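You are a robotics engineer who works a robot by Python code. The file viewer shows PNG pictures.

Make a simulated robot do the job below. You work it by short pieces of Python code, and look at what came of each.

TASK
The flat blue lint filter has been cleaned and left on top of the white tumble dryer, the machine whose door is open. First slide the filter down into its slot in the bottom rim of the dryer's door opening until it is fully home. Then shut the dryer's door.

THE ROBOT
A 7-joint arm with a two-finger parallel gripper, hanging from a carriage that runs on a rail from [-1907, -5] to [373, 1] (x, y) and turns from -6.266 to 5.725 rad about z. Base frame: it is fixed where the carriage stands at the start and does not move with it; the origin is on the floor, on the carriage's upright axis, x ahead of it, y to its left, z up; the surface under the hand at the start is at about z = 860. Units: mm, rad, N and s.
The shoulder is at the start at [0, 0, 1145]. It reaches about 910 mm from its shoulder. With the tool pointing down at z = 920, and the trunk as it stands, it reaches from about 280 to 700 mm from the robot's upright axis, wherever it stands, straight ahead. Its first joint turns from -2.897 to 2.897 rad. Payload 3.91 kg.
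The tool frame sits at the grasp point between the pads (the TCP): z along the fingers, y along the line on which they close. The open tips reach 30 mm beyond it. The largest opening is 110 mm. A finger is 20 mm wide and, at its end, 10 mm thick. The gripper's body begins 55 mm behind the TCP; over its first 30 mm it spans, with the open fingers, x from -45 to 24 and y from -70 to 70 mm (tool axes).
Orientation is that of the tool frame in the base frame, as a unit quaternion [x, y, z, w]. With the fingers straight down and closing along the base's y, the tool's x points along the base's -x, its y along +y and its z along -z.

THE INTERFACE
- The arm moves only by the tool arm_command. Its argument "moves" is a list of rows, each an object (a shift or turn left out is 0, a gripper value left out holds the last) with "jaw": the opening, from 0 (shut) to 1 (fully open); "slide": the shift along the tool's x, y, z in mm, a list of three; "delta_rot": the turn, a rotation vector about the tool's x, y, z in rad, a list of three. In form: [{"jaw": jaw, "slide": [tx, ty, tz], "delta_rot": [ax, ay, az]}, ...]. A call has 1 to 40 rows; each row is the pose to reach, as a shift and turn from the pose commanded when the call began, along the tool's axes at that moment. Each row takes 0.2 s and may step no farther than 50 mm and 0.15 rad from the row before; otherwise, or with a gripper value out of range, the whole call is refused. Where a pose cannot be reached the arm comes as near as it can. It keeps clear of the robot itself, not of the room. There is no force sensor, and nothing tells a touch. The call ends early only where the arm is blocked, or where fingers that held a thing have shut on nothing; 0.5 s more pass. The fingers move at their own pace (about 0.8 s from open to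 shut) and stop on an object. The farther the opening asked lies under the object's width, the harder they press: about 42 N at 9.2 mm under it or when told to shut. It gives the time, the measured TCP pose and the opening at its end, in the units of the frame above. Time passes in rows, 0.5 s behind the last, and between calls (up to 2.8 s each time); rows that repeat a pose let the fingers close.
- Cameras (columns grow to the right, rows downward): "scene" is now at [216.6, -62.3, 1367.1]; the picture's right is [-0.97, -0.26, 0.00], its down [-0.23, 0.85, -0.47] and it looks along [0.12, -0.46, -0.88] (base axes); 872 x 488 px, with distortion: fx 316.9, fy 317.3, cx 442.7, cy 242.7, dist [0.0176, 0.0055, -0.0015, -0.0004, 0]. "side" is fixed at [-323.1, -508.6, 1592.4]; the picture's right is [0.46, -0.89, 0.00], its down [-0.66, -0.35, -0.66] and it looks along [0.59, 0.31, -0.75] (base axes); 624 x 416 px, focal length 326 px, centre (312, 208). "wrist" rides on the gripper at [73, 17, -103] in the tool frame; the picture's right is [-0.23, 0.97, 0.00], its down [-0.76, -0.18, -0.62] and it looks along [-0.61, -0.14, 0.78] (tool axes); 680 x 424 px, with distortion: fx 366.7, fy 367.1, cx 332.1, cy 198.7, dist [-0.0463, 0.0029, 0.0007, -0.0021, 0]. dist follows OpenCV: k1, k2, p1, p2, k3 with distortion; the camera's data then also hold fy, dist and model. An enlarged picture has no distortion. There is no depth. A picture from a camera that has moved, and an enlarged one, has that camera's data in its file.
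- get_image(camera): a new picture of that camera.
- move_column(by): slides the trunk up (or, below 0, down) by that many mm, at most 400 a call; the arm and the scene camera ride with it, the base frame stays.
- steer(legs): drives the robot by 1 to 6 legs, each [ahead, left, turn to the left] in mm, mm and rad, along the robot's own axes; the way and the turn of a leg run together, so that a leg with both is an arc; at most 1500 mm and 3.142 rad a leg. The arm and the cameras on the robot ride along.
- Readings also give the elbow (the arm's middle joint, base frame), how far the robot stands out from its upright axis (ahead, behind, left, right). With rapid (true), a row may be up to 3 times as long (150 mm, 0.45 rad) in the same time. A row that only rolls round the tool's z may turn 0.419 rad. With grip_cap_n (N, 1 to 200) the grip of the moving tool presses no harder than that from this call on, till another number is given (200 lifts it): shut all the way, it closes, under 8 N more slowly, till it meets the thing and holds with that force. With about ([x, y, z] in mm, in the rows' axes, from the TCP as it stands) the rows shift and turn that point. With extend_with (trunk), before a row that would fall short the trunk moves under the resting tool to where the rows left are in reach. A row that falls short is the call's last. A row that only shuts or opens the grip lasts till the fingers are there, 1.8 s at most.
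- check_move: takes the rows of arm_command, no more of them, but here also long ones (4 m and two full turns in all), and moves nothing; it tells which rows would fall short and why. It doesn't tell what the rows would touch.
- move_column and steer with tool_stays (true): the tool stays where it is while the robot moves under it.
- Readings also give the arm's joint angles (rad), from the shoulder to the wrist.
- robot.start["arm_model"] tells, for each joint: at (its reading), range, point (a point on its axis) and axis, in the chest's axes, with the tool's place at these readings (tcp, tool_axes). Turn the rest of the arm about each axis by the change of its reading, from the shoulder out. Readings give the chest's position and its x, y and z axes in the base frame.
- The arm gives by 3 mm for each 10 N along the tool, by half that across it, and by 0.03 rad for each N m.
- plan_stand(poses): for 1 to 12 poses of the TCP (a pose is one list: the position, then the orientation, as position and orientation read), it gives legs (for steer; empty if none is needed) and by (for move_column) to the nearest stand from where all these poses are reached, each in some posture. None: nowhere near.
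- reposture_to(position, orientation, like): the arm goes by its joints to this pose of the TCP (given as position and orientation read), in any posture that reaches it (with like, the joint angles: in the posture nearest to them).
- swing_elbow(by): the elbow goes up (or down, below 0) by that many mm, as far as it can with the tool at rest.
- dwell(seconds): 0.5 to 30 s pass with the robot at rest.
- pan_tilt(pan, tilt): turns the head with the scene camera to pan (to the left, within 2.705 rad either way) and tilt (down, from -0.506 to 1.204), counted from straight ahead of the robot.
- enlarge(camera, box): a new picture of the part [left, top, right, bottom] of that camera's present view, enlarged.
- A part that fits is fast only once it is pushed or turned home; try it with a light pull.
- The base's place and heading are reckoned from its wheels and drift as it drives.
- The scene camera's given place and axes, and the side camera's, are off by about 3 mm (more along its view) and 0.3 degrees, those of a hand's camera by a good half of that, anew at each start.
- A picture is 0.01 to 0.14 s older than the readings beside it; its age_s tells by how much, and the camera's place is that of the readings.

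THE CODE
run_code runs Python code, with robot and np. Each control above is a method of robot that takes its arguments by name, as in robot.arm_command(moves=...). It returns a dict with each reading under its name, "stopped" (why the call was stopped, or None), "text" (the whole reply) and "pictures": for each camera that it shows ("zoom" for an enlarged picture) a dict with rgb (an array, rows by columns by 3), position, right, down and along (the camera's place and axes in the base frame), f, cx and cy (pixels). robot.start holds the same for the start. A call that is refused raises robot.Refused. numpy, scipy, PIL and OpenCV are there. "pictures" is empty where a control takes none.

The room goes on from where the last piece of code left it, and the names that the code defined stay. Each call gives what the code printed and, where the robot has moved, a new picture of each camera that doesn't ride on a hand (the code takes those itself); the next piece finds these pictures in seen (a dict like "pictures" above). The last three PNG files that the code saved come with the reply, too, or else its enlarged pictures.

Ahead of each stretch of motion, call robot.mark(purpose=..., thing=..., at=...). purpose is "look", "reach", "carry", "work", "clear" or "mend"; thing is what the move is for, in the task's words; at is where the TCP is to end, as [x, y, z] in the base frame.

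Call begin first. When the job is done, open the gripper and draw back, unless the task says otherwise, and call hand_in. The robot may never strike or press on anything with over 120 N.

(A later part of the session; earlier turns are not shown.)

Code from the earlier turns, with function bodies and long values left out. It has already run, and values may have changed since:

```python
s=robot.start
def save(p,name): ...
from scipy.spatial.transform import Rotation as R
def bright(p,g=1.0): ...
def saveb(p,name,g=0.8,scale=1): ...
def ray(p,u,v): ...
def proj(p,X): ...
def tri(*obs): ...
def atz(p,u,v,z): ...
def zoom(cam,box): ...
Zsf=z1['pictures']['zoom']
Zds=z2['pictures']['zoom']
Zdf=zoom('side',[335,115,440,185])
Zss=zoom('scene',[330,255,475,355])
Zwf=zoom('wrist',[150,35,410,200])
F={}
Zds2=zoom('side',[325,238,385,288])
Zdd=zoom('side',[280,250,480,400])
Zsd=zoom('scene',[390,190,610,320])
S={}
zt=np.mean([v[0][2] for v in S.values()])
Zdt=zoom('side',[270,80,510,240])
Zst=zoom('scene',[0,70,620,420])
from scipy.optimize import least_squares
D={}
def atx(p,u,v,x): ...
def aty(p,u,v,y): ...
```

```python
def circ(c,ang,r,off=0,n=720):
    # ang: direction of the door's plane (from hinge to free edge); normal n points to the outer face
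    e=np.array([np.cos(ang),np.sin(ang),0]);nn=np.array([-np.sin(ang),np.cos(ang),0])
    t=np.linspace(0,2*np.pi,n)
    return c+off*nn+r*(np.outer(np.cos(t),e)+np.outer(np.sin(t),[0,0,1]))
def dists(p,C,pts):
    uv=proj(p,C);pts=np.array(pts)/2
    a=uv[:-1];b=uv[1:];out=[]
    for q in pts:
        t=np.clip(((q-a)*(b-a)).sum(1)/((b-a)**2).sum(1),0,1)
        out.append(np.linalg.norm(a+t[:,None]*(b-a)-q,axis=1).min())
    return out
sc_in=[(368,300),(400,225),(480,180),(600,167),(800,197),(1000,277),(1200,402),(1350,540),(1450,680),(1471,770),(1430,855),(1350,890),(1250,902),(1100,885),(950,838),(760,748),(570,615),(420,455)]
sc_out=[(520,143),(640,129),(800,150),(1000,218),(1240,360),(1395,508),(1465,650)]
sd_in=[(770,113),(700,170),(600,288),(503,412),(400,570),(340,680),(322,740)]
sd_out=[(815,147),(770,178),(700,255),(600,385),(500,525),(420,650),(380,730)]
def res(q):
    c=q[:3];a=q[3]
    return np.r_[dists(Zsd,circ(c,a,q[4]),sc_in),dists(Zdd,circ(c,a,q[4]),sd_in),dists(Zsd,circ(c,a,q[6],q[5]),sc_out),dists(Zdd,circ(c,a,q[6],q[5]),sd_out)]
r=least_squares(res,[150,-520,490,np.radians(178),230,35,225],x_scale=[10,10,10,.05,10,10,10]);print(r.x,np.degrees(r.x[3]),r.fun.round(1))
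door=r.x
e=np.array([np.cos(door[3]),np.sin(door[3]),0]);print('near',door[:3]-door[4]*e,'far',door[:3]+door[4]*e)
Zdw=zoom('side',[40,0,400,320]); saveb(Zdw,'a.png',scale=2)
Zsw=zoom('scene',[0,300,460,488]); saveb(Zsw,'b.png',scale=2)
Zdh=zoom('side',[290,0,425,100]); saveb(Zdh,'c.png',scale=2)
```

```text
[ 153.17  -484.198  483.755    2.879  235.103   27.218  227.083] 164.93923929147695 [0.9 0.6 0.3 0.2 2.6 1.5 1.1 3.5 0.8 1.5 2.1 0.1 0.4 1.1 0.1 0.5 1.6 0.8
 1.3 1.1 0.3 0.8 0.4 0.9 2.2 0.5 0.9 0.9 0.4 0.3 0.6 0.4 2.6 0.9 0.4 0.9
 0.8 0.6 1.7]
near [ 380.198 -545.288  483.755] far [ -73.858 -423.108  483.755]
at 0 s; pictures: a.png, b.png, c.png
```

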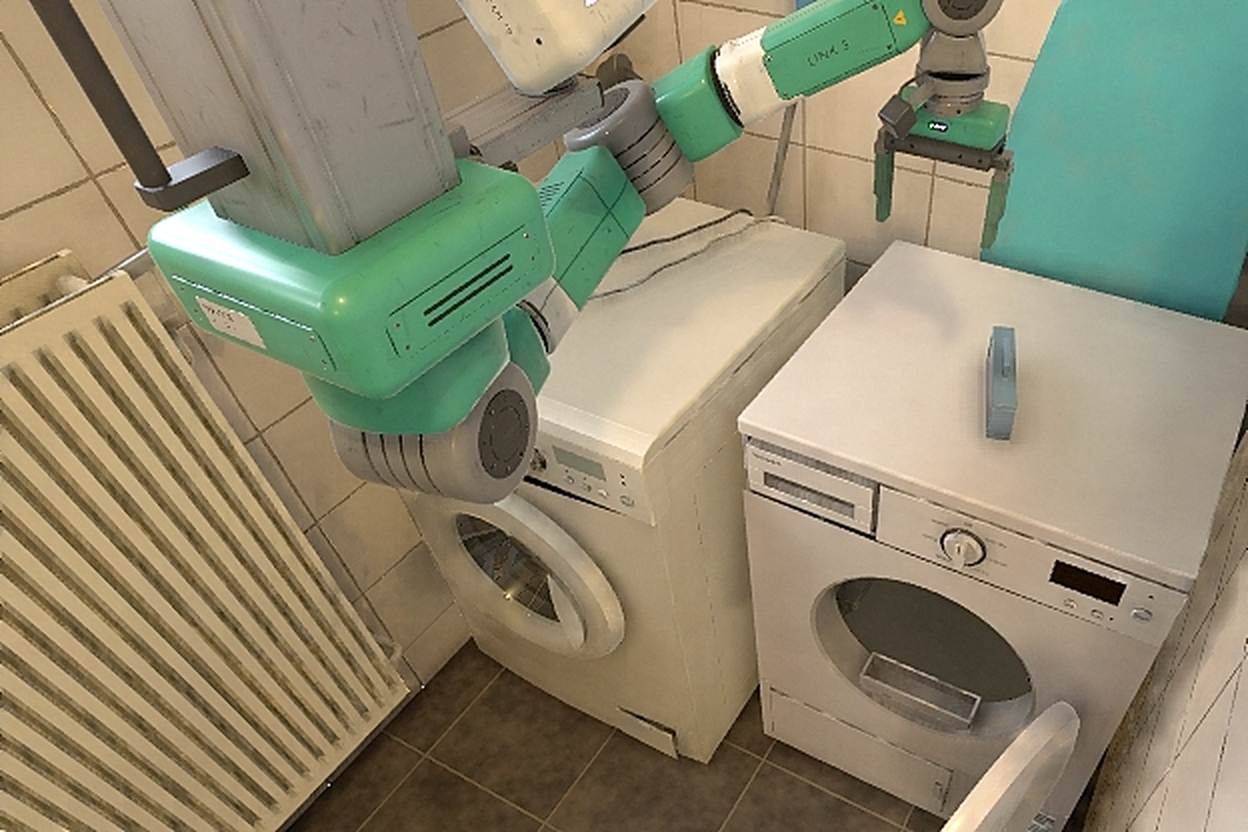

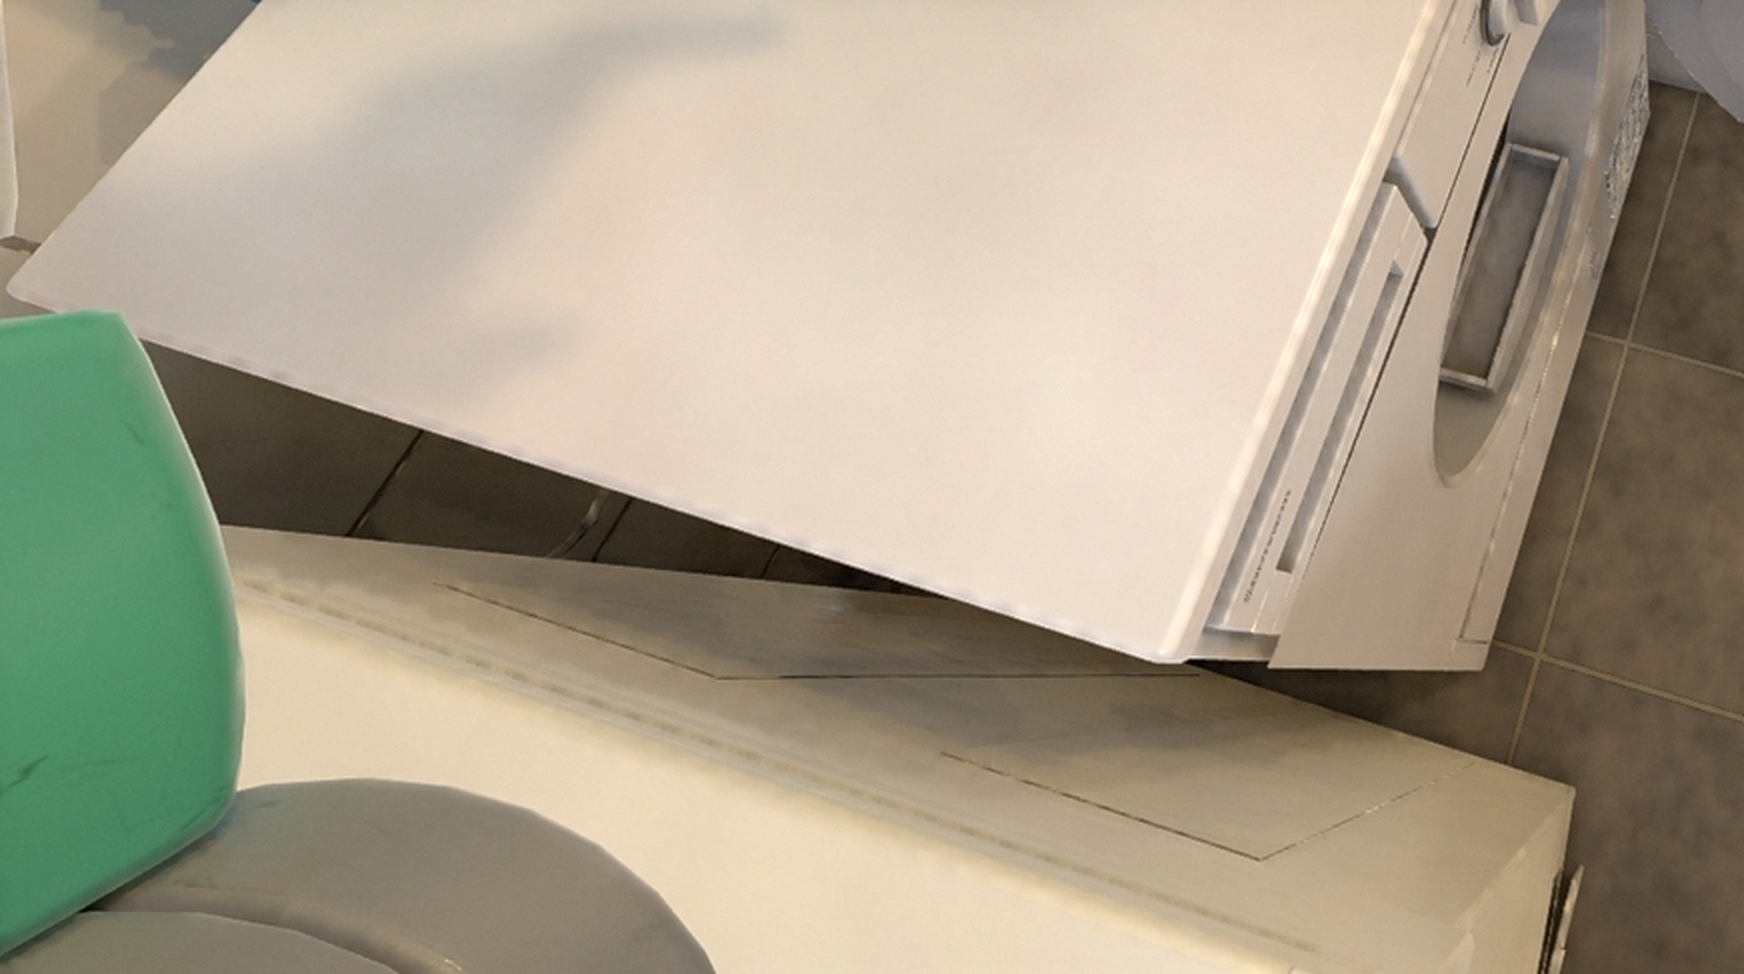

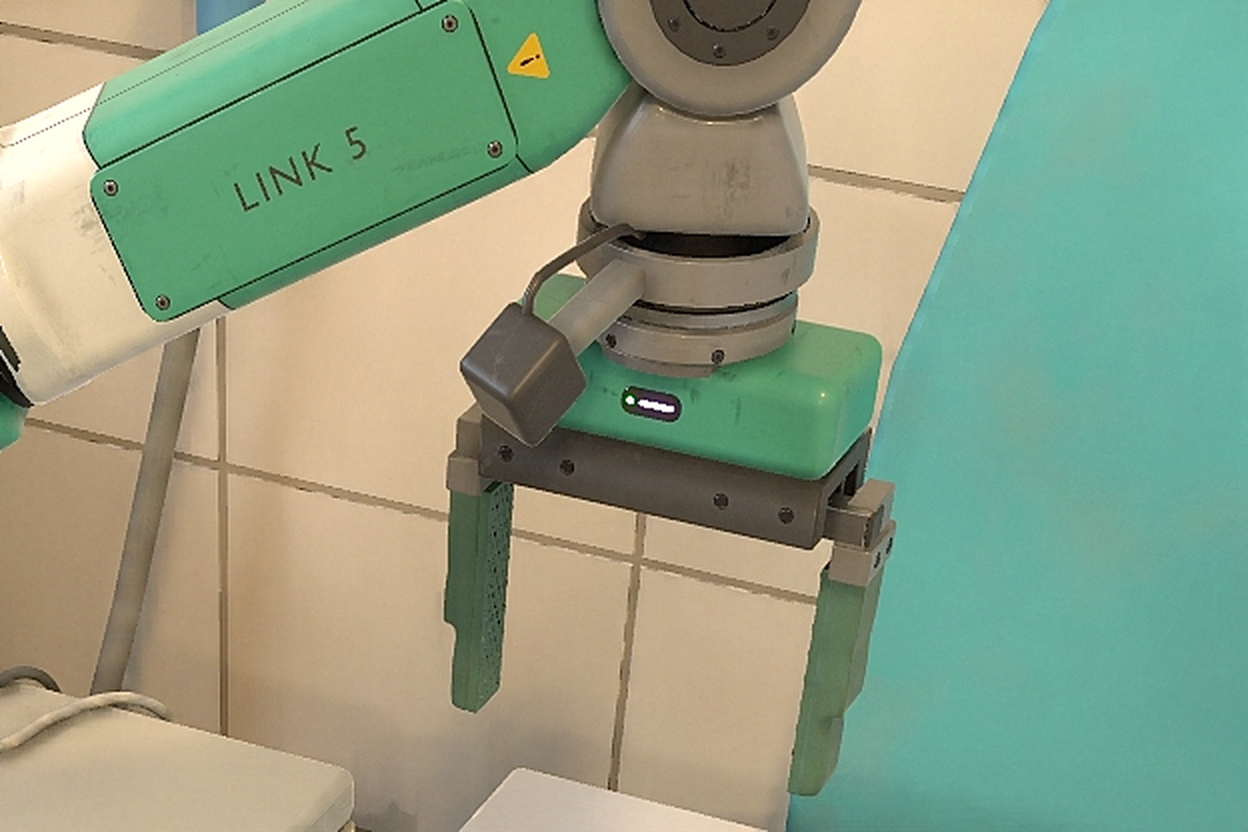

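```python
print('washer foot',tri((Zdw,709/2,762/2),(Zsw,1575/2,788/2)))
w=tri((Zdw,709/2,762/2),(Zsw,1575/2,788/2))[0]
print('washer top corner',aty(Zdw,645/2,458/2,w[1]),aty(Zdw,845/2,240/2,w[1]))
Zf1=zoom('wrist',[60,130,280,300]); saveb(Zf1,'a.png',scale=2)
Zf2=zoom('wrist',[420,70,640,240]); saveb(Zf2,'b.png',scale=2)
Zf3=zoom('scene',[150,15,320,125]); saveb(Zf3,'c.png',scale=2)
```

```text
washer foot (array([283.613,  43.397,  22.378]), [3.3, 3.3])
washer top corner [279.307  43.397 857.43 ] [855.611  43.397 872.11 ]
at 0 s; pictures: a.png, b.png, c.png
```

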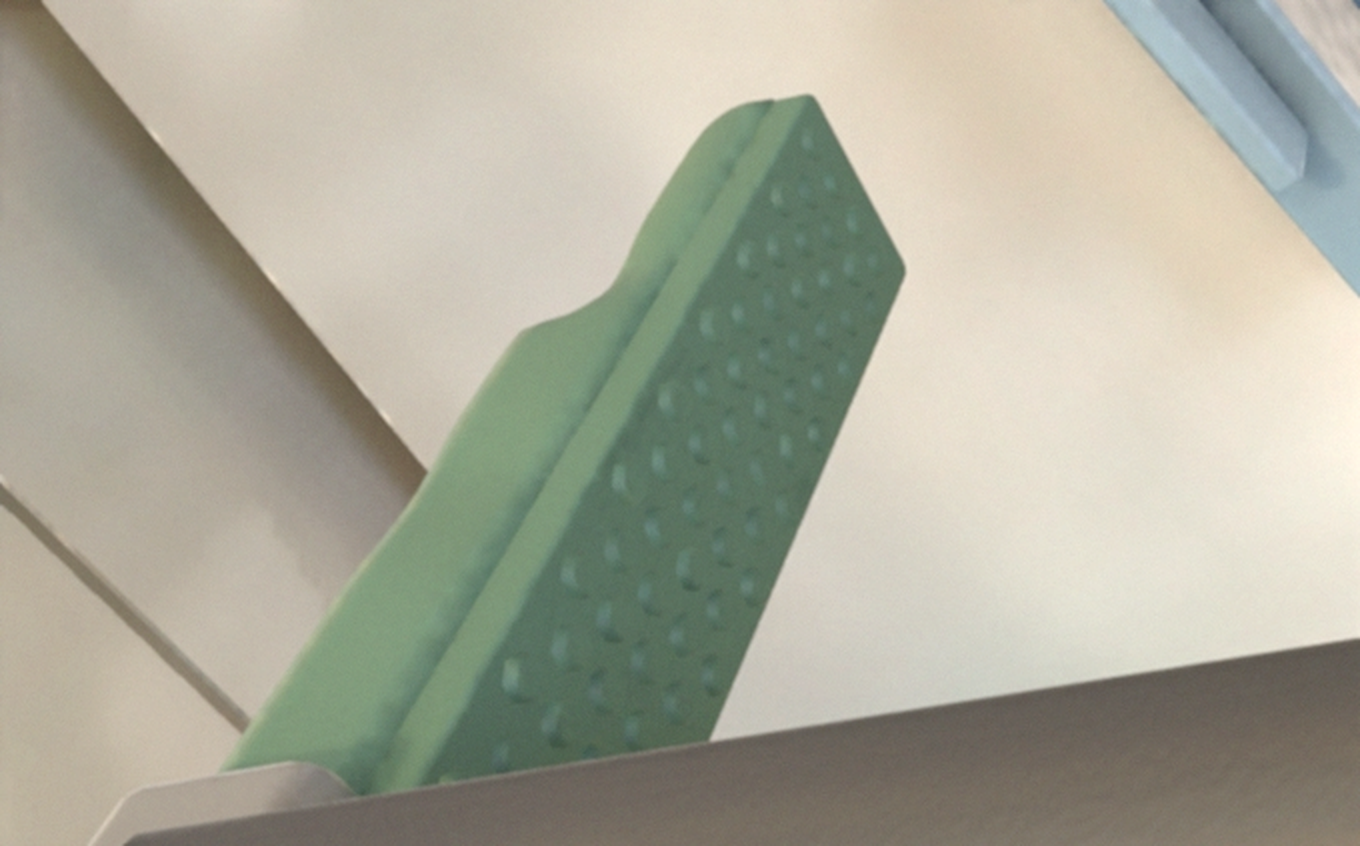

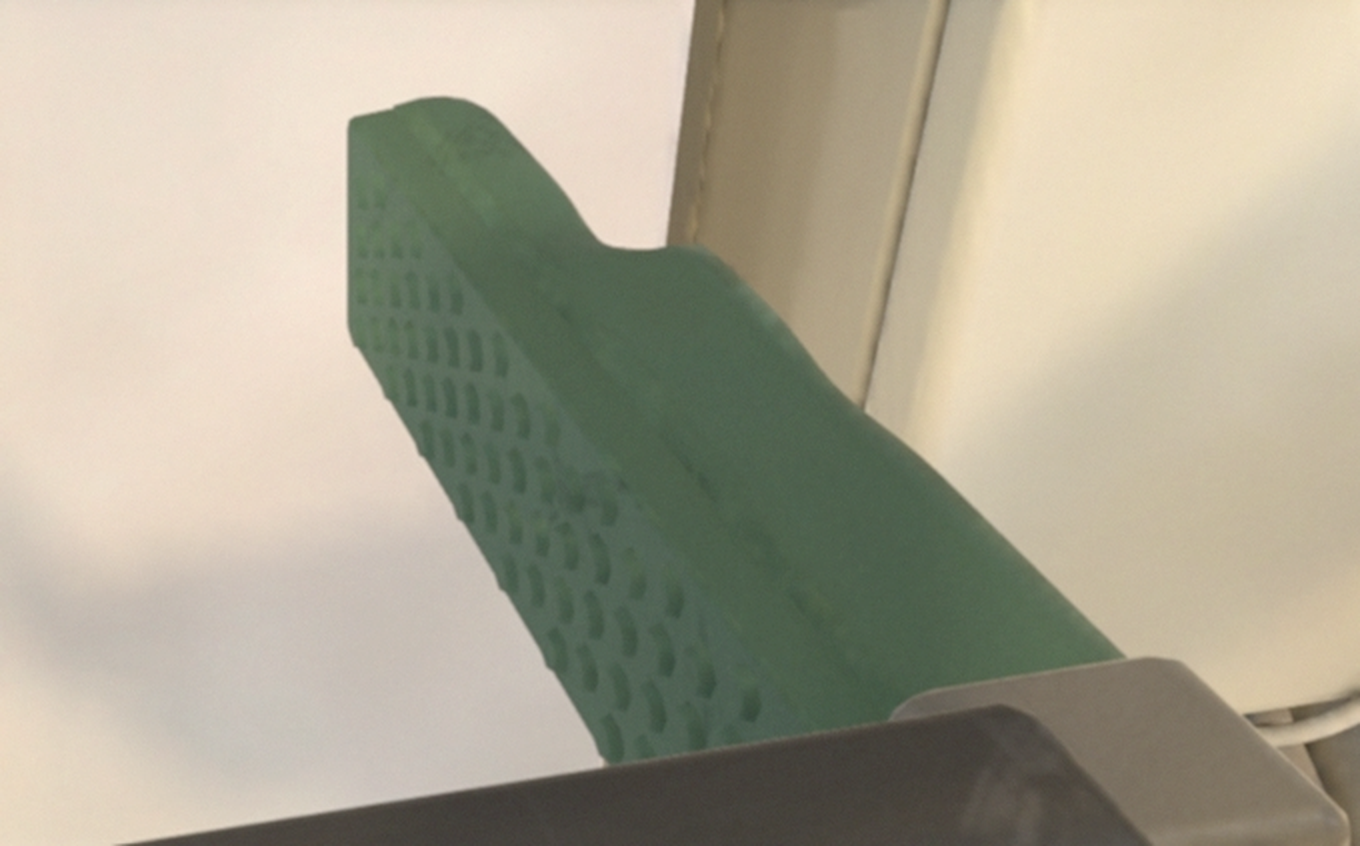

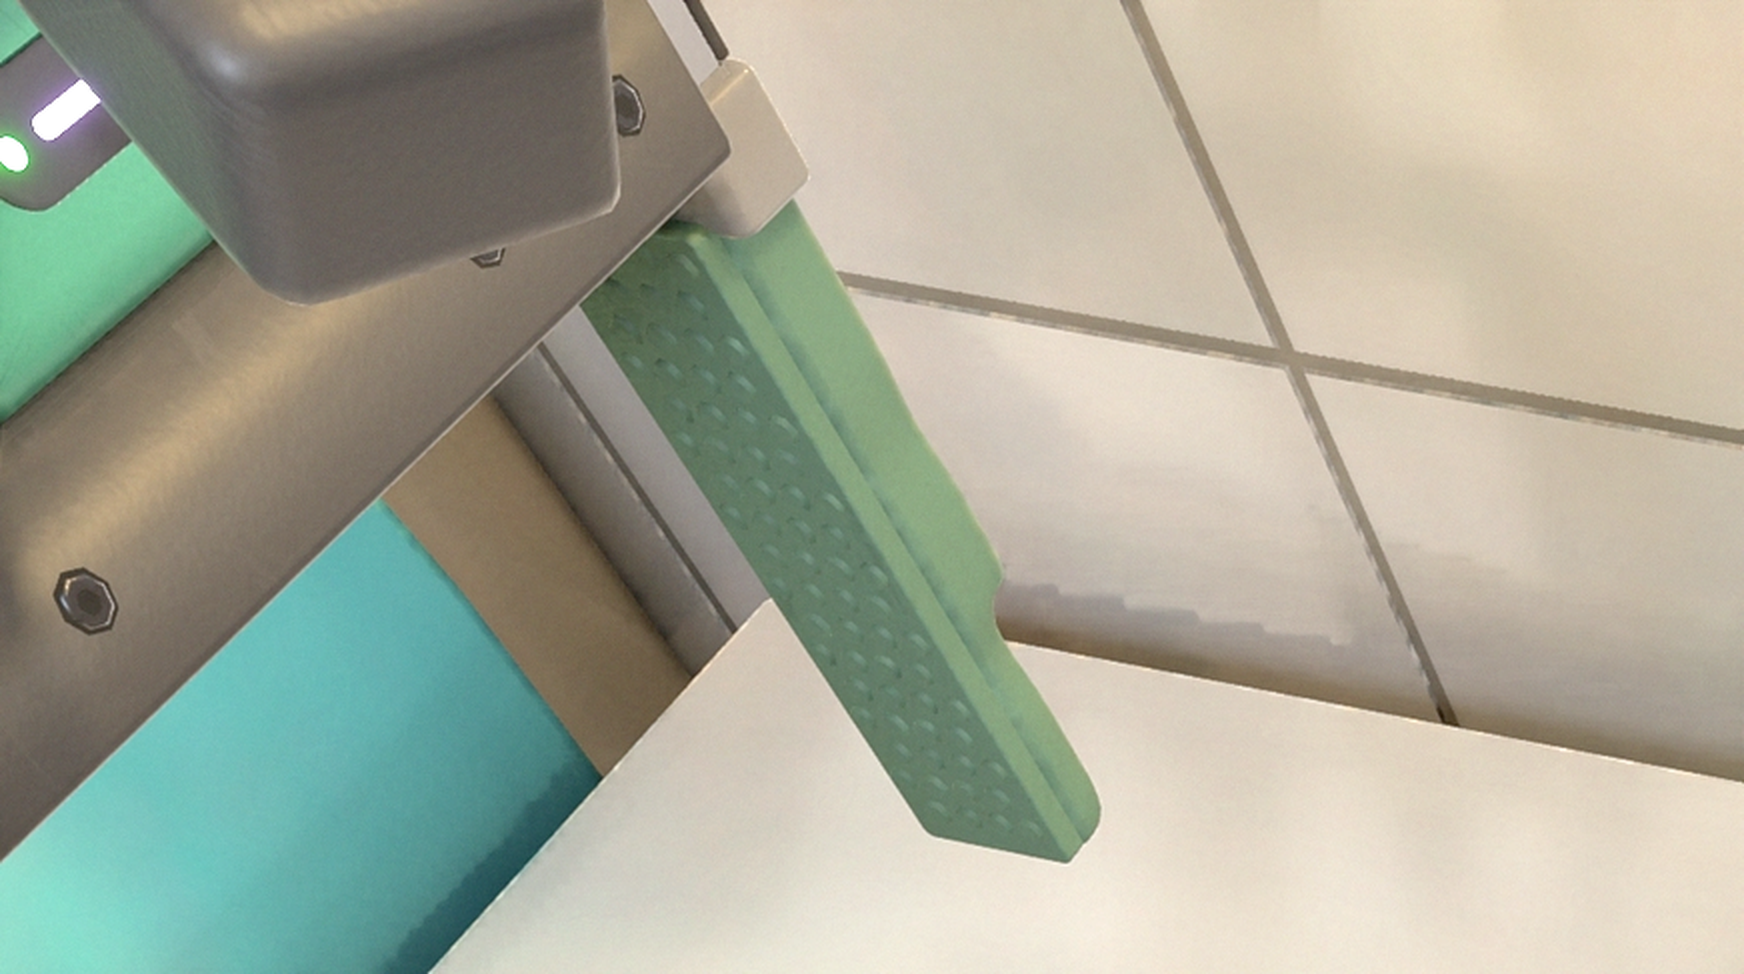

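```python
from scipy.spatial.transform import Slerp
from scipy.interpolate import PchipInterpolator
AM=s['arm_model'];q0=np.array(AM['at']);RNG=np.array(AM['range']);PT=np.array(AM['point']);AX=np.array(AM['axis']);AX/=np.linalg.norm(AX,axis=1)[:,None]
def fk(q,chest):
    Rm=np.eye(3);t=np.zeros(3);P=[];A=[]
    for i in range(7):
        P.append(Rm@PT[i]+t+chest);A.append(Rm@AX[i])
        Ri=R.from_rotvec(AX[i]*(q[i]-q0[i])).as_matrix()
        t=t+Rm@(PT[i]-Ri@PT[i]);Rm=Rm@Ri
    return Rm@np.array(AM['tcp'])+t+chest,Rm@np.array(AM['tool_axes']).T,np.array(P),np.array(A)
def ik(q,chest,p,Rt):
    q=q.copy()
    for it in range(60):
        x,Rm,P,A=fk(q,chest)
        e=np.r_[(p-x)/1000,0.3*R.from_matrix(Rt@Rm.T).as_rotvec()]
        if np.linalg.norm(e)<1e-5:break
        J=np.vstack([np.cross(A,x-P).T/1000,0.3*A.T])
        dq=J.T@np.linalg.solve(J@J.T+1e-5*np.eye(6),e)
        lim=((q+dq<RNG[:,0])|(q+dq>RNG[:,1]))
        if lim.any():
            J[:,lim]=0;dq=J.T@np.linalg.solve(J@J.T+1e-4*np.eye(6),e)
        q=np.clip(q+dq*min(1,0.2/np.abs(dq).max()),RNG[:,0],RNG[:,1])
    return q,np.linalg.norm(e)*1000
def ori(yaw,tilt,roll=0):
    return (R.from_euler('z',yaw,degrees=True)*R.from_euler('x',roll,degrees=True)*R.from_euler('y',-tilt,degrees=True)*R.from_quat([0,1,0,0])).as_matrix()
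def path(wps,vmax=35,wmax=0.11,ease=True):
    # wps: rows x,y,z,yaw,tilt,jaw(mm); smooth curve through them
    W=np.array(wps,float)
    def cost(a,b): return max(np.linalg.norm(a[:3]-b[:3])/vmax,R.from_matrix(ori(*a[3:5]).T@ori(*b[3:5])).magnitude()/wmax,1e-6)
    u=np.r_[0,np.cumsum([cost(a,b) for a,b in zip(W[:-1],W[1:])])]
    f=PchipInterpolator(u,W);uu=np.linspace(0,u[-1],300);X=f(uu)
    c=np.r_[0,np.cumsum([cost(a,b) for a,b in zip(X[:-1],X[1:])])]
    n=int(np.ceil(c[-1]))+(2 if ease else 0)
    v=np.ones(n)
    if ease and n>=4: v[[0,-1]]=.35;v[[1,-2]]=.7
    return f(np.interp(np.cumsum(v)/v.sum()*c[-1],c,uu))
def rows(X,cur,jaw=True):
    R0=ori(*cur[3:5]);out=[]
    for x in X:
        d={'slide':[float(a) for a in R0.T@(x[:3]-np.array(cur[:3]))],'delta_rot':[float(a) for a in R.from_matrix(R0.T@ori(*x[3:5])).as_rotvec()]}
        if jaw: d['jaw']=float(np.clip(x[5]/110,0,1))
        out.append(d)
    return out
def sim(q,chest,X,every=2):
    for i,x in enumerate(X):
        q,e=ik(q,np.array(chest,float),x[:3],ori(*x[3:5]));P=fk(q,np.array(chest,float))[2]
        if i%every==0 or i==len(X)-1: print(i,x[:5].round(0),'q',q.round(2),'elb',P[3].round(0),'e',round(e,1))
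    return q
fc=np.mean([F[k][0] for k in 'ABCD'],0);print(fc,np.mean([F[k][0] for k in 'abcd'],0))
yg=-70.6;hd=np.array([np.cos(np.radians(yg)),np.sin(np.radians(yg)),0])
G=fc-14.1*hd+[0,0,30.5];print(G)
cur=np.array([493.4,-229.7,1158.7,0,0,110])
pre=G-25*hd+[0,0,40]
ch=[0,0,1085]
c2=cur.copy();c2[2]-=60
X1=path([c2,[*pre,yg,45,85],[*G,yg,45,85]])
q=sim(q0,ch,X1);qg=q
X2=path([[*G,yg,45,0],[G[0]-5,G[1],G[2]+40,yg,45,0],[400,-310,G[2]+55,-55,45,0],[275,-319,G[2]+20,-38,45,0],[255,-319,800,-20,45,0],[280,-319,600,0,45,0],[340,-319,500,0,45,0],[420,-319,470,0,45,0],[420,-319,425,0,45,0]])
q=sim(q,ch,X2)
print(robot.check_move(moves=rows(np.vstack([X1[::2],X2[::2]]),cur))['text'])
```

```text
[ 593.219 -313.156  915.991] [ 593.778 -313.22   936.464]
[ 588.535 -299.857  946.491]
0 [ 495. -230. 1099.   -2.    1.] q [-0.24  1.73  1.15  1.4  -1.64 -2.   -1.18] elb [ 347.   49. 1155.] e 0.0
2 [ 501. -230. 1098.  -10.    7.] q [-0.27  1.72  1.15  1.46 -1.58 -1.94 -1.03] elb [ 346.   59. 1154.] e 0.0
4 [ 508. -231. 1095.  -21.   13.] q [-0.31  1.7   1.14  1.55 -1.51 -1.86 -0.87] elb [ 344.   74. 1147.] e 0.0
6 [ 517. -233. 1090.  -31.   20.] q [-0.36  1.66  1.12  1.62 -1.45 -1.76 -0.7 ] elb [ 342.   92. 1133.] e 0.0
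8 [ 526. -236. 1082.  -41.   26.] q [-0.41  1.6   1.11  1.68 -1.41 -1.64 -0.52] elb [ 339.  109. 1112.] e 0.0
10 [ 537. -240. 1070.  -51.   32.] q [-0.44  1.52  1.09  1.71 -1.39 -1.52 -0.32] elb [ 336.  123. 1083.] e 0.0
12 [ 550. -249. 1049.  -61.   39.] q [-0.46  1.42  1.08  1.69 -1.4  -1.39 -0.08] elb [ 332.  128. 1048.] e 0.0
14 [ 573. -268. 1004.  -70.   45.] q [-0.43  1.3   1.1   1.59 -1.42 -1.27  0.19] elb [ 329.  115. 1007.] e 0.0
16 [ 587. -294.  956.  -71.   45.] q [-0.38  1.24  1.14  1.51 -1.38 -1.19  0.25] elb [330.  94. 985.] e 0.0
17 [ 589. -300.  946.  -71.   45.] q [-0.36  1.23  1.15  1.49 -1.37 -1.17  0.25] elb [330.  89. 981.] e 0.0
0 [ 588. -300.  958.  -71.   45.] q [-0.36  1.25  1.14  1.5  -1.38 -1.19  0.24] elb [332.  89. 988.] e 0.0
2 [ 556. -301.  994.  -69.   45.] q [-0.39  1.29  1.13  1.64 -1.35 -1.23  0.08] elb [ 332.  102. 1001.] e 0.0
4 [ 489. -305.  999.  -63.   45.] q [-0.46  1.27  1.17  1.92 -1.22 -1.27 -0.24] elb [324. 121. 995.] e 0.0
6 [ 421. -309. 1001.  -57.   45.] q [-0.47  1.28  1.21  2.16 -1.08 -1.37 -0.57] elb [323. 124. 995.] e 0.0
8 [ 354. -313.  997.  -50.   45.] q [-0.41  1.29  1.25  2.36 -0.95 -1.53 -0.9 ] elb [331. 106. 999.] e 0.0
10 [ 290. -318.  978.  -42.   45.] q [-0.28  1.31  1.32  2.51 -0.81 -1.76 -1.25] elb [ 343.   60. 1001.] e 0.0
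12 [ 264. -319.  923.  -31.   45.] q [-0.18  1.26  1.53  2.53 -0.6  -1.91 -1.51] elb [340.  25. 978.] e 0.0
14 [ 257. -319.  855.  -25.   45.] q [-0.17  1.19  1.74  2.48 -0.4  -1.92 -1.64] elb [329.  18. 946.] e 0.0
16 [ 255. -319.  788.  -19.   45.] q [-0.15  1.11  1.91  2.37 -0.24 -1.91 -1.76] elb [315.  12. 915.] e 0.0
18 [ 259. -319.  720.  -10.   45.] q [-0.13  1.01  2.01  2.2  -0.14 -1.89 -1.88] elb [295.   3. 883.] e 0.0
20 [ 269. -319.  654.   -3.   45.] q [-0.1   0.92  2.06  2.   -0.07 -1.84 -1.98] elb [273.  -5. 854.] e 0.0
22 [ 283. -319.  587.    0.   45.] q [-0.09  0.85  2.1   1.79 -0.03 -1.71 -2.05] elb [257. -11. 836.] e 0.0
24 [ 314. -319.  527.    0.   45.] q [-0.05  0.81  2.11  1.57 -0.   -1.52 -2.07] elb [247. -19. 827.] e 0.0
26 [ 368. -319.  490.    0.   45.] q [-0.01  0.81  2.07  1.34 -0.02 -1.33 -2.06] elb [245. -31. 826.] e 0.0
28 [ 420. -319.  461.    0.   45.] q [ 0.08  0.8   2.    1.08 -0.04 -1.13 -2.04] elb [241. -54. 826.] e 0.0
30 [ 420. -319.  425.    0.   45.] q [ 0.2   0.75  1.96  0.88 -0.03 -1.02 -2.08] elb [220. -80. 814.] e 0.0
would fall short: row 25 (row 25: the arm is stretched; short by 8.0 mm and 0.0 rad; the last pose is in reach with the trunk moved by -50.0 mm; with extend_with the robot looks for a place from which the rows are in reach)
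at 0 s; pictures: scene, side
```

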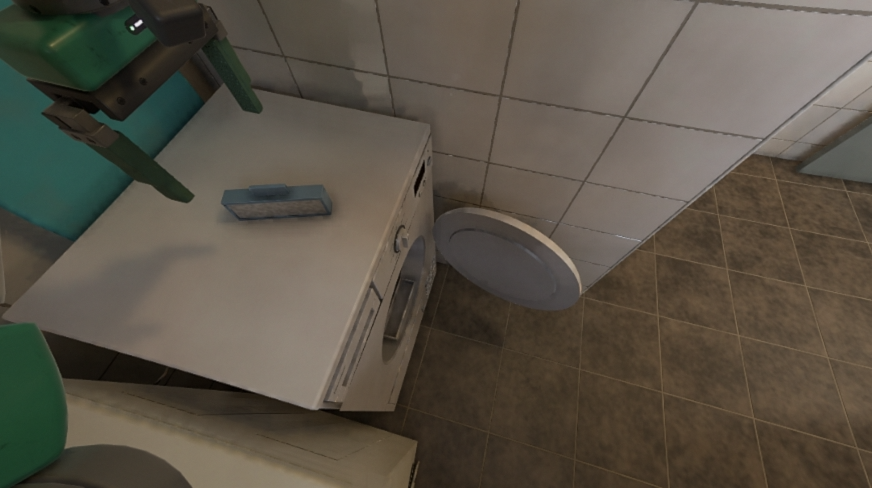

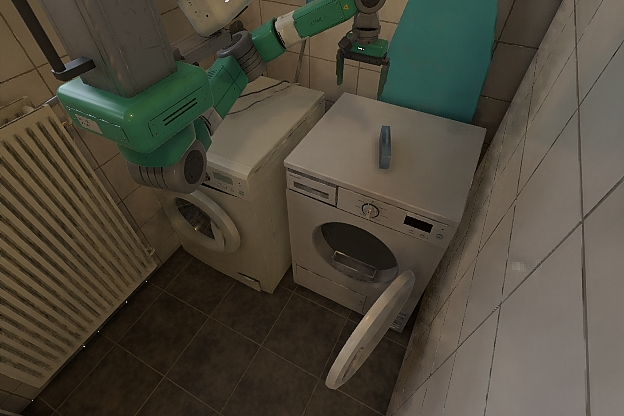

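```python
def boxd(P,lo,hi): return np.linalg.norm(np.maximum(np.maximum(np.array(lo)-P,P-np.array(hi)),0),axis=1)
HG=np.array([380,-545,486.])
def doord(P,ang):
    e=np.array([np.cos(ang),np.sin(ang),0]);nn=np.array([-np.sin(ang),np.cos(ang),0]);d=P-(HG+235*e)
    rr=np.hypot(d@e,d[:,2]);h=d@nn
    return np.hypot(np.maximum(rr-236,0),np.maximum(np.maximum(-8-h,h-35),0))
def clear(q,chest,ang=np.radians(165)):
    x,Rm,P,A=fk(q,np.array(chest,float));t=np.linspace(0,1,12)[:,None]
    pts=np.vstack([P[1]+t*(P[3]-P[1]),P[3]+t*(P[5]-P[3]),P[3][None]]);rad=np.r_[[58]*12,[48]*12,70]
    o={'wash':boxd(pts,[275,43,0],[870,650,875]),'dry':boxd(pts,[388,-617,0],[920,-21,862]),'knob':boxd(pts,[362,-385,765],[400,-320,830]),'door':doord(pts,ang),'wall':pts[:,1]+663}
    return {k:int((v-rad).min()) for k,v in o.items()}
def sim(q,chest,X,every=2,angs=None):
    for i,x in enumerate(X):
        q,e=ik(q,np.array(chest,float),x[:3],ori(*x[3:5]));P=fk(q,np.array(chest,float))[2]
        if i%every==0 or i==len(X)-1: print(i,x[:5].round(0),'q',q.round(2),'elb',P[3].round(0),'e',round(e,1),clear(q,chest,np.radians(165 if angs is None else angs[i])))
    return q
cm=robot.check_move(moves=rows(X1[::2],cur));print({k:v for k,v in cm.items() if k!='pictures'})
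pre2=G-45*hd+[0,0,85]
for chz in (1145,1085):
  ch=np.array([0,0,chz],float)
  for seed in ([0.9,1.4,-1.3,1.4,1.0,-1.5,1.0],[0.8,1.3,-.9,1.4,0.3,-1.5,0.5]):
    qf,e=ik(np.array(seed),ch,pre2,ori(yg,45));print(chz,qf,e,fk(qf,ch)[2][3])
    for t in np.linspace(0,1,7):
        q=q0+t*(qf-q0);x,Rm,P,A=fk(q,ch);print('  ',x.round(0),Rm[:,2].round(2),P[3].round(0),clear(q,ch))
q=sim(qf,ch,X2,3)
```

```text
{'stopped': None, 'text': 'every row is in reach', 'every row is in reach': ''}
1145 [ 1.001  1.483 -1.4    1.607  0.689 -1.871  1.626] 0.0003652299049678047 [ 222.522 -278.814 1120.086]
   [ 493. -228. 1160.] [ 0.  0. -1.] [ 347.   49. 1216.] {'wash': 261, 'dry': 292, 'knob': 463, 'door': 577, 'wall': 387}
   [ 482. -307. 1293.] [ 0.33 -0.35 -0.88] [ 351.  -14. 1214.] {'wash': 264, 'dry': 283, 'knob': 420, 'door': 577, 'wall': 380}
   [ 477. -311. 1414.] [ 0.49 -0.64 -0.59] [ 345.  -72. 1207.] {'wash': 268, 'dry': 278, 'knob': 381, 'door': 570, 'wall': 435}
   [ 510. -261. 1466.] [ 0.57 -0.75 -0.34] [ 330. -128. 1194.] {'wash': 273, 'dry': 267, 'knob': 343, 'door': 541, 'wall': 465}
   [ 576. -212. 1409.] [ 0.62 -0.74 -0.28] [ 307. -181. 1175.] {'wash': 279, 'dry': 253, 'knob': 305, 'door': 489, 'wall': 411}
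   [ 619. -211. 1248.] [ 0.54 -0.71 -0.45] [ 272. -232. 1149.] {'wash': 286, 'dry': 239, 'knob': 273, 'door': 434, 'wall': 360}
   [ 574. -257. 1031.] [ 0.23 -0.67 -0.71] [ 223. -279. 1120.] {'wash': 294, 'dry': 235, 'knob': 254, 'door': 379, 'wall': 314}
1145 [ 0.997  1.461 -1.378  1.607  0.661 -1.885  1.607] 0.003392511061233191 [ 223.235 -277.528 1113.095]
   [ 493. -228. 1160.] [ 0.  0. -1.] [ 347.   49. 1216.] {'wash': 261, 'dry': 292, 'knob': 463, 'door': 577, 'wall': 387}
   [ 482. -307. 1290.] [ 0.32 -0.35 -0.88] [ 351.  -14. 1213.] {'wash': 263, 'dry': 282, 'knob': 419, 'door': 577, 'wall': 379}
   [ 477. -313. 1407.] [ 0.48 -0.64 -0.61] [ 345.  -72. 1205.] {'wash': 267, 'dry': 275, 'knob': 379, 'door': 569, 'wall': 432}
   [ 510. -266. 1458.] [ 0.56 -0.75 -0.36] [ 331. -128. 1191.] {'wash': 271, 'dry': 263, 'knob': 339, 'door': 538, 'wall': 465}
   [ 574. -219. 1403.] [ 0.6  -0.74 -0.3 ] [ 307. -181. 1170.] {'wash': 276, 'dry': 248, 'knob': 301, 'door': 486, 'wall': 412}
   [ 617. -216. 1245.] [ 0.53 -0.71 -0.46] [ 272. -232. 1143.] {'wash': 284, 'dry': 234, 'knob': 267, 'door': 430, 'wall': 361}
   [ 574. -257. 1031.] [ 0.23 -0.67 -0.71] [ 223. -278. 1113.] {'wash': 294, 'dry': 230, 'knob': 248, 'door': 373, 'wall': 315}
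1085 [ 0.986  1.576 -1.335  1.576  0.763 -1.916  1.578] 6.563200150657125e-05 [ 226.806 -276.267 1095.479]
   [ 493. -228. 1100.] [ 0.  0. -1.] [ 347.   49. 1156.] {'wash': 202, 'dry': 234, 'knob': 414, 'door': 537, 'wall': 387}
   [ 484. -304. 1237.] [ 0.35 -0.33 -0.88] [ 350.  -14. 1159.] {'wash': 209, 'dry': 229, 'knob': 379, 'door': 537, 'wall': 378}
   [ 476. -308. 1362.] [ 0.52 -0.61 -0.6 ] [ 343.  -71. 1158.] {'wash': 219, 'dry': 229, 'knob': 342, 'door': 531, 'wall': 431}
   [ 502. -257. 1422.] [ 0.61 -0.71 -0.35] [ 328. -125. 1151.] {'wash': 228, 'dry': 224, 'knob': 306, 'door': 508, 'wall': 467}
   [ 562. -206. 1378.] [ 0.64 -0.71 -0.3 ] [ 306. -178. 1137.] {'wash': 239, 'dry': 217, 'knob': 273, 'door': 461, 'wall': 415}
   [ 607. -205. 1233.] [ 0.56 -0.69 -0.46] [ 273. -229. 1118.] {'wash': 250, 'dry': 211, 'knob': 245, 'door': 411, 'wall': 364}
   [ 574. -257. 1031.] [ 0.23 -0.67 -0.71] [ 227. -276. 1095.] {'wash': 263, 'dry': 213, 'knob': 231, 'door': 359, 'wall': 316}
1085 [ 0.985  1.573 -1.332  1.576  0.76  -1.917  1.576] 0.0009903678971375596 [ 226.958 -276.169 1094.736]
   [ 493. -228. 1100.] [ 0.  0. -1.] [ 347.   49. 1156.] {'wash': 202, 'dry': 234, 'knob': 414, 'door': 537, 'wall': 387}
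   [ 484. -304. 1236.] [ 0.35 -0.33 -0.88] [ 350.  -14. 1159.] {'wash': 209, 'dry': 229, 'knob': 379, 'door': 537, 'wall': 378}
   [ 476. -308. 1361.] [ 0.52 -0.61 -0.6 ] [ 343.  -71. 1158.] {'wash': 218, 'dry': 229, 'knob': 341, 'door': 531, 'wall': 431}
   [ 502. -257. 1421.] [ 0.61 -0.71 -0.35] [ 328. -125. 1150.] {'wash': 228, 'dry': 224, 'knob': 306, 'door': 508, 'wall': 467}
   [ 562. -207. 1378.] [ 0.64 -0.71 -0.3 ] [ 306. -178. 1137.] {'wash': 238, 'dry': 216, 'knob': 272, 'door': 461, 'wall': 415}
   [ 607. -205. 1232.] [ 0.55 -0.69 -0.46] [ 273. -229. 1118.] {'wash': 250, 'dry': 210, 'knob': 244, 'door': 410, 'wall': 364}
   [ 574. -257. 1031.] [ 0.23 -0.67 -0.71] [ 227. -276. 1095.] {'wash': 263, 'dry': 213, 'knob': 230, 'door': 359, 'wall': 316}
0 [ 588. -300.  958.  -71.   45.] q [ 1.02  1.48 -1.42  1.5   0.67 -1.76  1.56] elb [ 218. -282. 1059.] e 0.0 {'wash': 257, 'dry': 170, 'knob': 202, 'door': 323, 'wall': 310}
3 [ 522. -303.  997.  -66.   45.] q [ 1.21  1.5  -1.36  1.79  0.74 -1.83  1.52] elb [ 160. -319. 1069.] e 0.0 {'wash': 277, 'dry': 206, 'knob': 238, 'door': 310, 'wall': 273}
6 [ 421. -309. 1001.  -57.   45.] q [ 1.52  1.46 -1.33  2.16  0.8  -1.8   1.42] elb [  53. -352. 1055.] e 0.0 {'wash': 290, 'dry': 236, 'knob': 269, 'door': 289, 'wall': 240}
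9 [ 321. -316.  990.  -46.   45.] q [ 1.9   1.37 -1.31  2.45  0.88 -1.64  1.18] elb [ -79. -343. 1024.] e 0.0 {'wash': 290, 'dry': 271, 'knob': 304, 'door': 298, 'wall': 249}
12 [ 264. -319.  923.  -31.   45.] q [ 2.28  1.21 -1.51  2.53  0.88 -1.31  0.75] elb [-188. -278.  962.] e 0.0 {'wash': 290, 'dry': 274, 'knob': 285, 'door': 318, 'wall': 314}
15 [ 255. -319.  822.  -22.   45.] q [ 2.45  1.12 -1.83  2.43  0.77 -1.03  0.44] elb [-220. -229.  921.] e 0.0 {'wash': 290, 'dry': 238, 'knob': 234, 'door': 270, 'wall': 350}
18 [ 259. -319.  720.  -10.   45.] q [ 2.44  1.13 -2.05  2.2   0.85 -0.7   0.11] elb [-219. -227.  917.] e 0.0 {'wash': 290, 'dry': 223, 'knob': 201, 'door': 178, 'wall': 321}
21 [ 276. -319.  620.   -0.   45.] q [ 2.26  1.14 -2.2   1.9   1.05 -0.41 -0.19] elb [-176. -261.  916.] e 0.0 {'wash': 290, 'dry': 209, 'knob': 183, 'door': 107, 'wall': 297}
24 [ 314. -319.  527.    0.   45.] q [ 2.06  1.   -2.24  1.57  1.13 -0.24 -0.29] elb [-108. -267.  873.] e 0.0 {'wash': 290, 'dry': 171, 'knob': 166, 'door': 103, 'wall': 296}
27 [ 401. -319.  482.    0.   45.] q [ 1.7   0.92 -2.15  1.24  1.3  -0.14 -0.34] elb [  -3. -272.  853.] e 0.0 {'wash': 275, 'dry': 84, 'knob': 125, 'door': 120, 'wall': 296}
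30 [ 420. -319.  425.    0.   45.] q [ 1.56  0.65 -1.77  0.88  1.79 -0.28 -1.17] elb [  38. -209.  797.] e 0.0 {'wash': 244, 'dry': 65, 'knob': 154, 'door': 135, 'wall': 296}
at 0 s; pictures: scene, side
```

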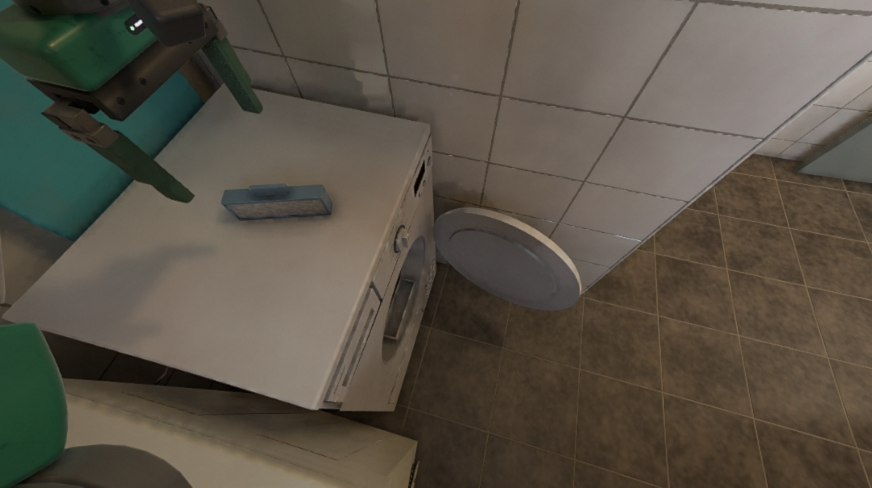

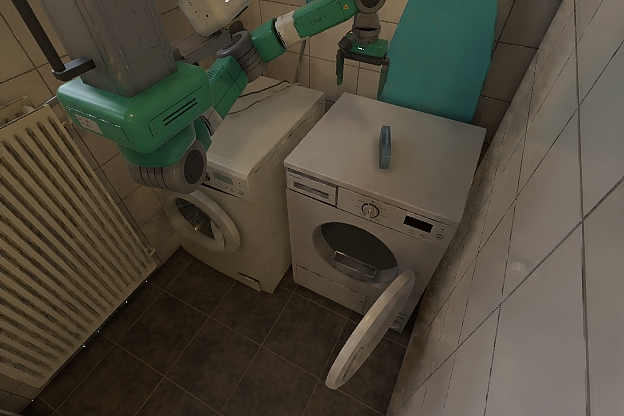

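```python
def show(r):
    print({k:r.get(k) for k in ('stopped','time','position','orientation','opening','joint angles','elbow','chest position','robot x, y, heading','trunk travel left (down, up)')})
def ypr(r):
    M=(R.from_quat(r['orientation'])*R.from_quat([0,1,0,0]).inv()).as_euler('ZXY',degrees=True);return M[0],-M[2],M[1]
G[2]=947
X1=path([cur,[*pre,yg,45,84],[*G,yg,45,84]],vmax=32,wmax=0.12)
qq=sim(q0,[0,0,1145],X1,3)
rw=rows(X1,cur)
c=robot.check_move(moves=rw);print(c['text'])
if 'every row' in c['text']:
    robot.mark(purpose='reach',thing='lint filter',at=[float(a) for a in G])
    r=robot.arm_command(moves=rw);show(r);print(ypr(r));cur=X1[-1].copy()
    W1=robot.get_image(camera='wrist')['pictures']['wrist'];saveb(W1,'a.png',scale=2)
    Zd1=zoom('side',[345,100,435,175]); saveb(Zd1,'b.png',scale=2)
    Zs1=zoom('scene',[190,150,360,250]); saveb(Zs1,'c.png',scale=2)
```

```text
0 [ 495. -230. 1158.   -2.    1.] q [-0.24  1.73  1.15  1.4  -1.64 -2.   -1.17] elb [ 347.   49. 1215.] e 0.0 {'wash': 261, 'dry': 292, 'knob': 463, 'door': 577, 'wall': 385}
3 [ 507. -231. 1150.  -17.   11.] q [-0.3   1.7   1.15  1.53 -1.52 -1.88 -0.92] elb [ 345.   70. 1206.] e 0.0 {'wash': 255, 'dry': 288, 'knob': 463, 'door': 577, 'wall': 396}
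6 [ 522. -234. 1132.  -35.   22.] q [-0.38  1.62  1.14  1.66 -1.42 -1.69 -0.63] elb [ 341.  101. 1177.] e 0.0 {'wash': 231, 'dry': 270, 'knob': 450, 'door': 577, 'wall': 424}
9 [ 540. -242. 1099.  -52.   33.] q [-0.46  1.47  1.14  1.73 -1.35 -1.47 -0.3 ] elb [ 333.  128. 1124.] e 0.0 {'wash': 179, 'dry': 236, 'knob': 421, 'door': 577, 'wall': 461}
12 [ 566. -261. 1031.  -68.   43.] q [-0.48  1.27  1.16  1.65 -1.37 -1.24  0.14] elb [ 321.  127. 1052.] e 0.0 {'wash': 107, 'dry': 180, 'knob': 363, 'door': 577, 'wall': 484}
15 [ 587. -294.  956.  -71.   45.] q [-0.4   1.17  1.22  1.5  -1.34 -1.11  0.29] elb [ 319.   97. 1017.] e 0.0 {'wash': 71, 'dry': 136, 'knob': 295, 'door': 553, 'wall': 457}
16 [ 589. -300.  947.  -71.   45.] q [-0.39  1.16  1.22  1.48 -1.33 -1.09  0.3 ] elb [ 320.   92. 1013.] e 0.0 {'wash': 68, 'dry': 130, 'knob': 286, 'door': 545, 'wall': 451}
every row is in reach
{'stopped': None, 'time': 3.9, 'position': [588.6, -298.2, 946.1], 'orientation': [0.532, 0.755, -0.222, 0.313], 'opening': 83.7, 'joint angles': [-0.417, 1.229, 1.321, 1.491, -1.401, -1.014, 0.276], 'elbow': [325.2, 103.8, 1035.1], 'chest position': [-0.2, 0.5, 1144.2], 'robot x, y, heading': [-0.6, -1.4, 0.003], 'trunk travel left (down, up)': [-67.0, 513.0]}
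(np.float64(-70.39185684008173), np.float64(45.12320748167164), np.float64(-0.12532541726451799))
at 4 s; pictures: scene, side, a.png, b.png, c.png
```

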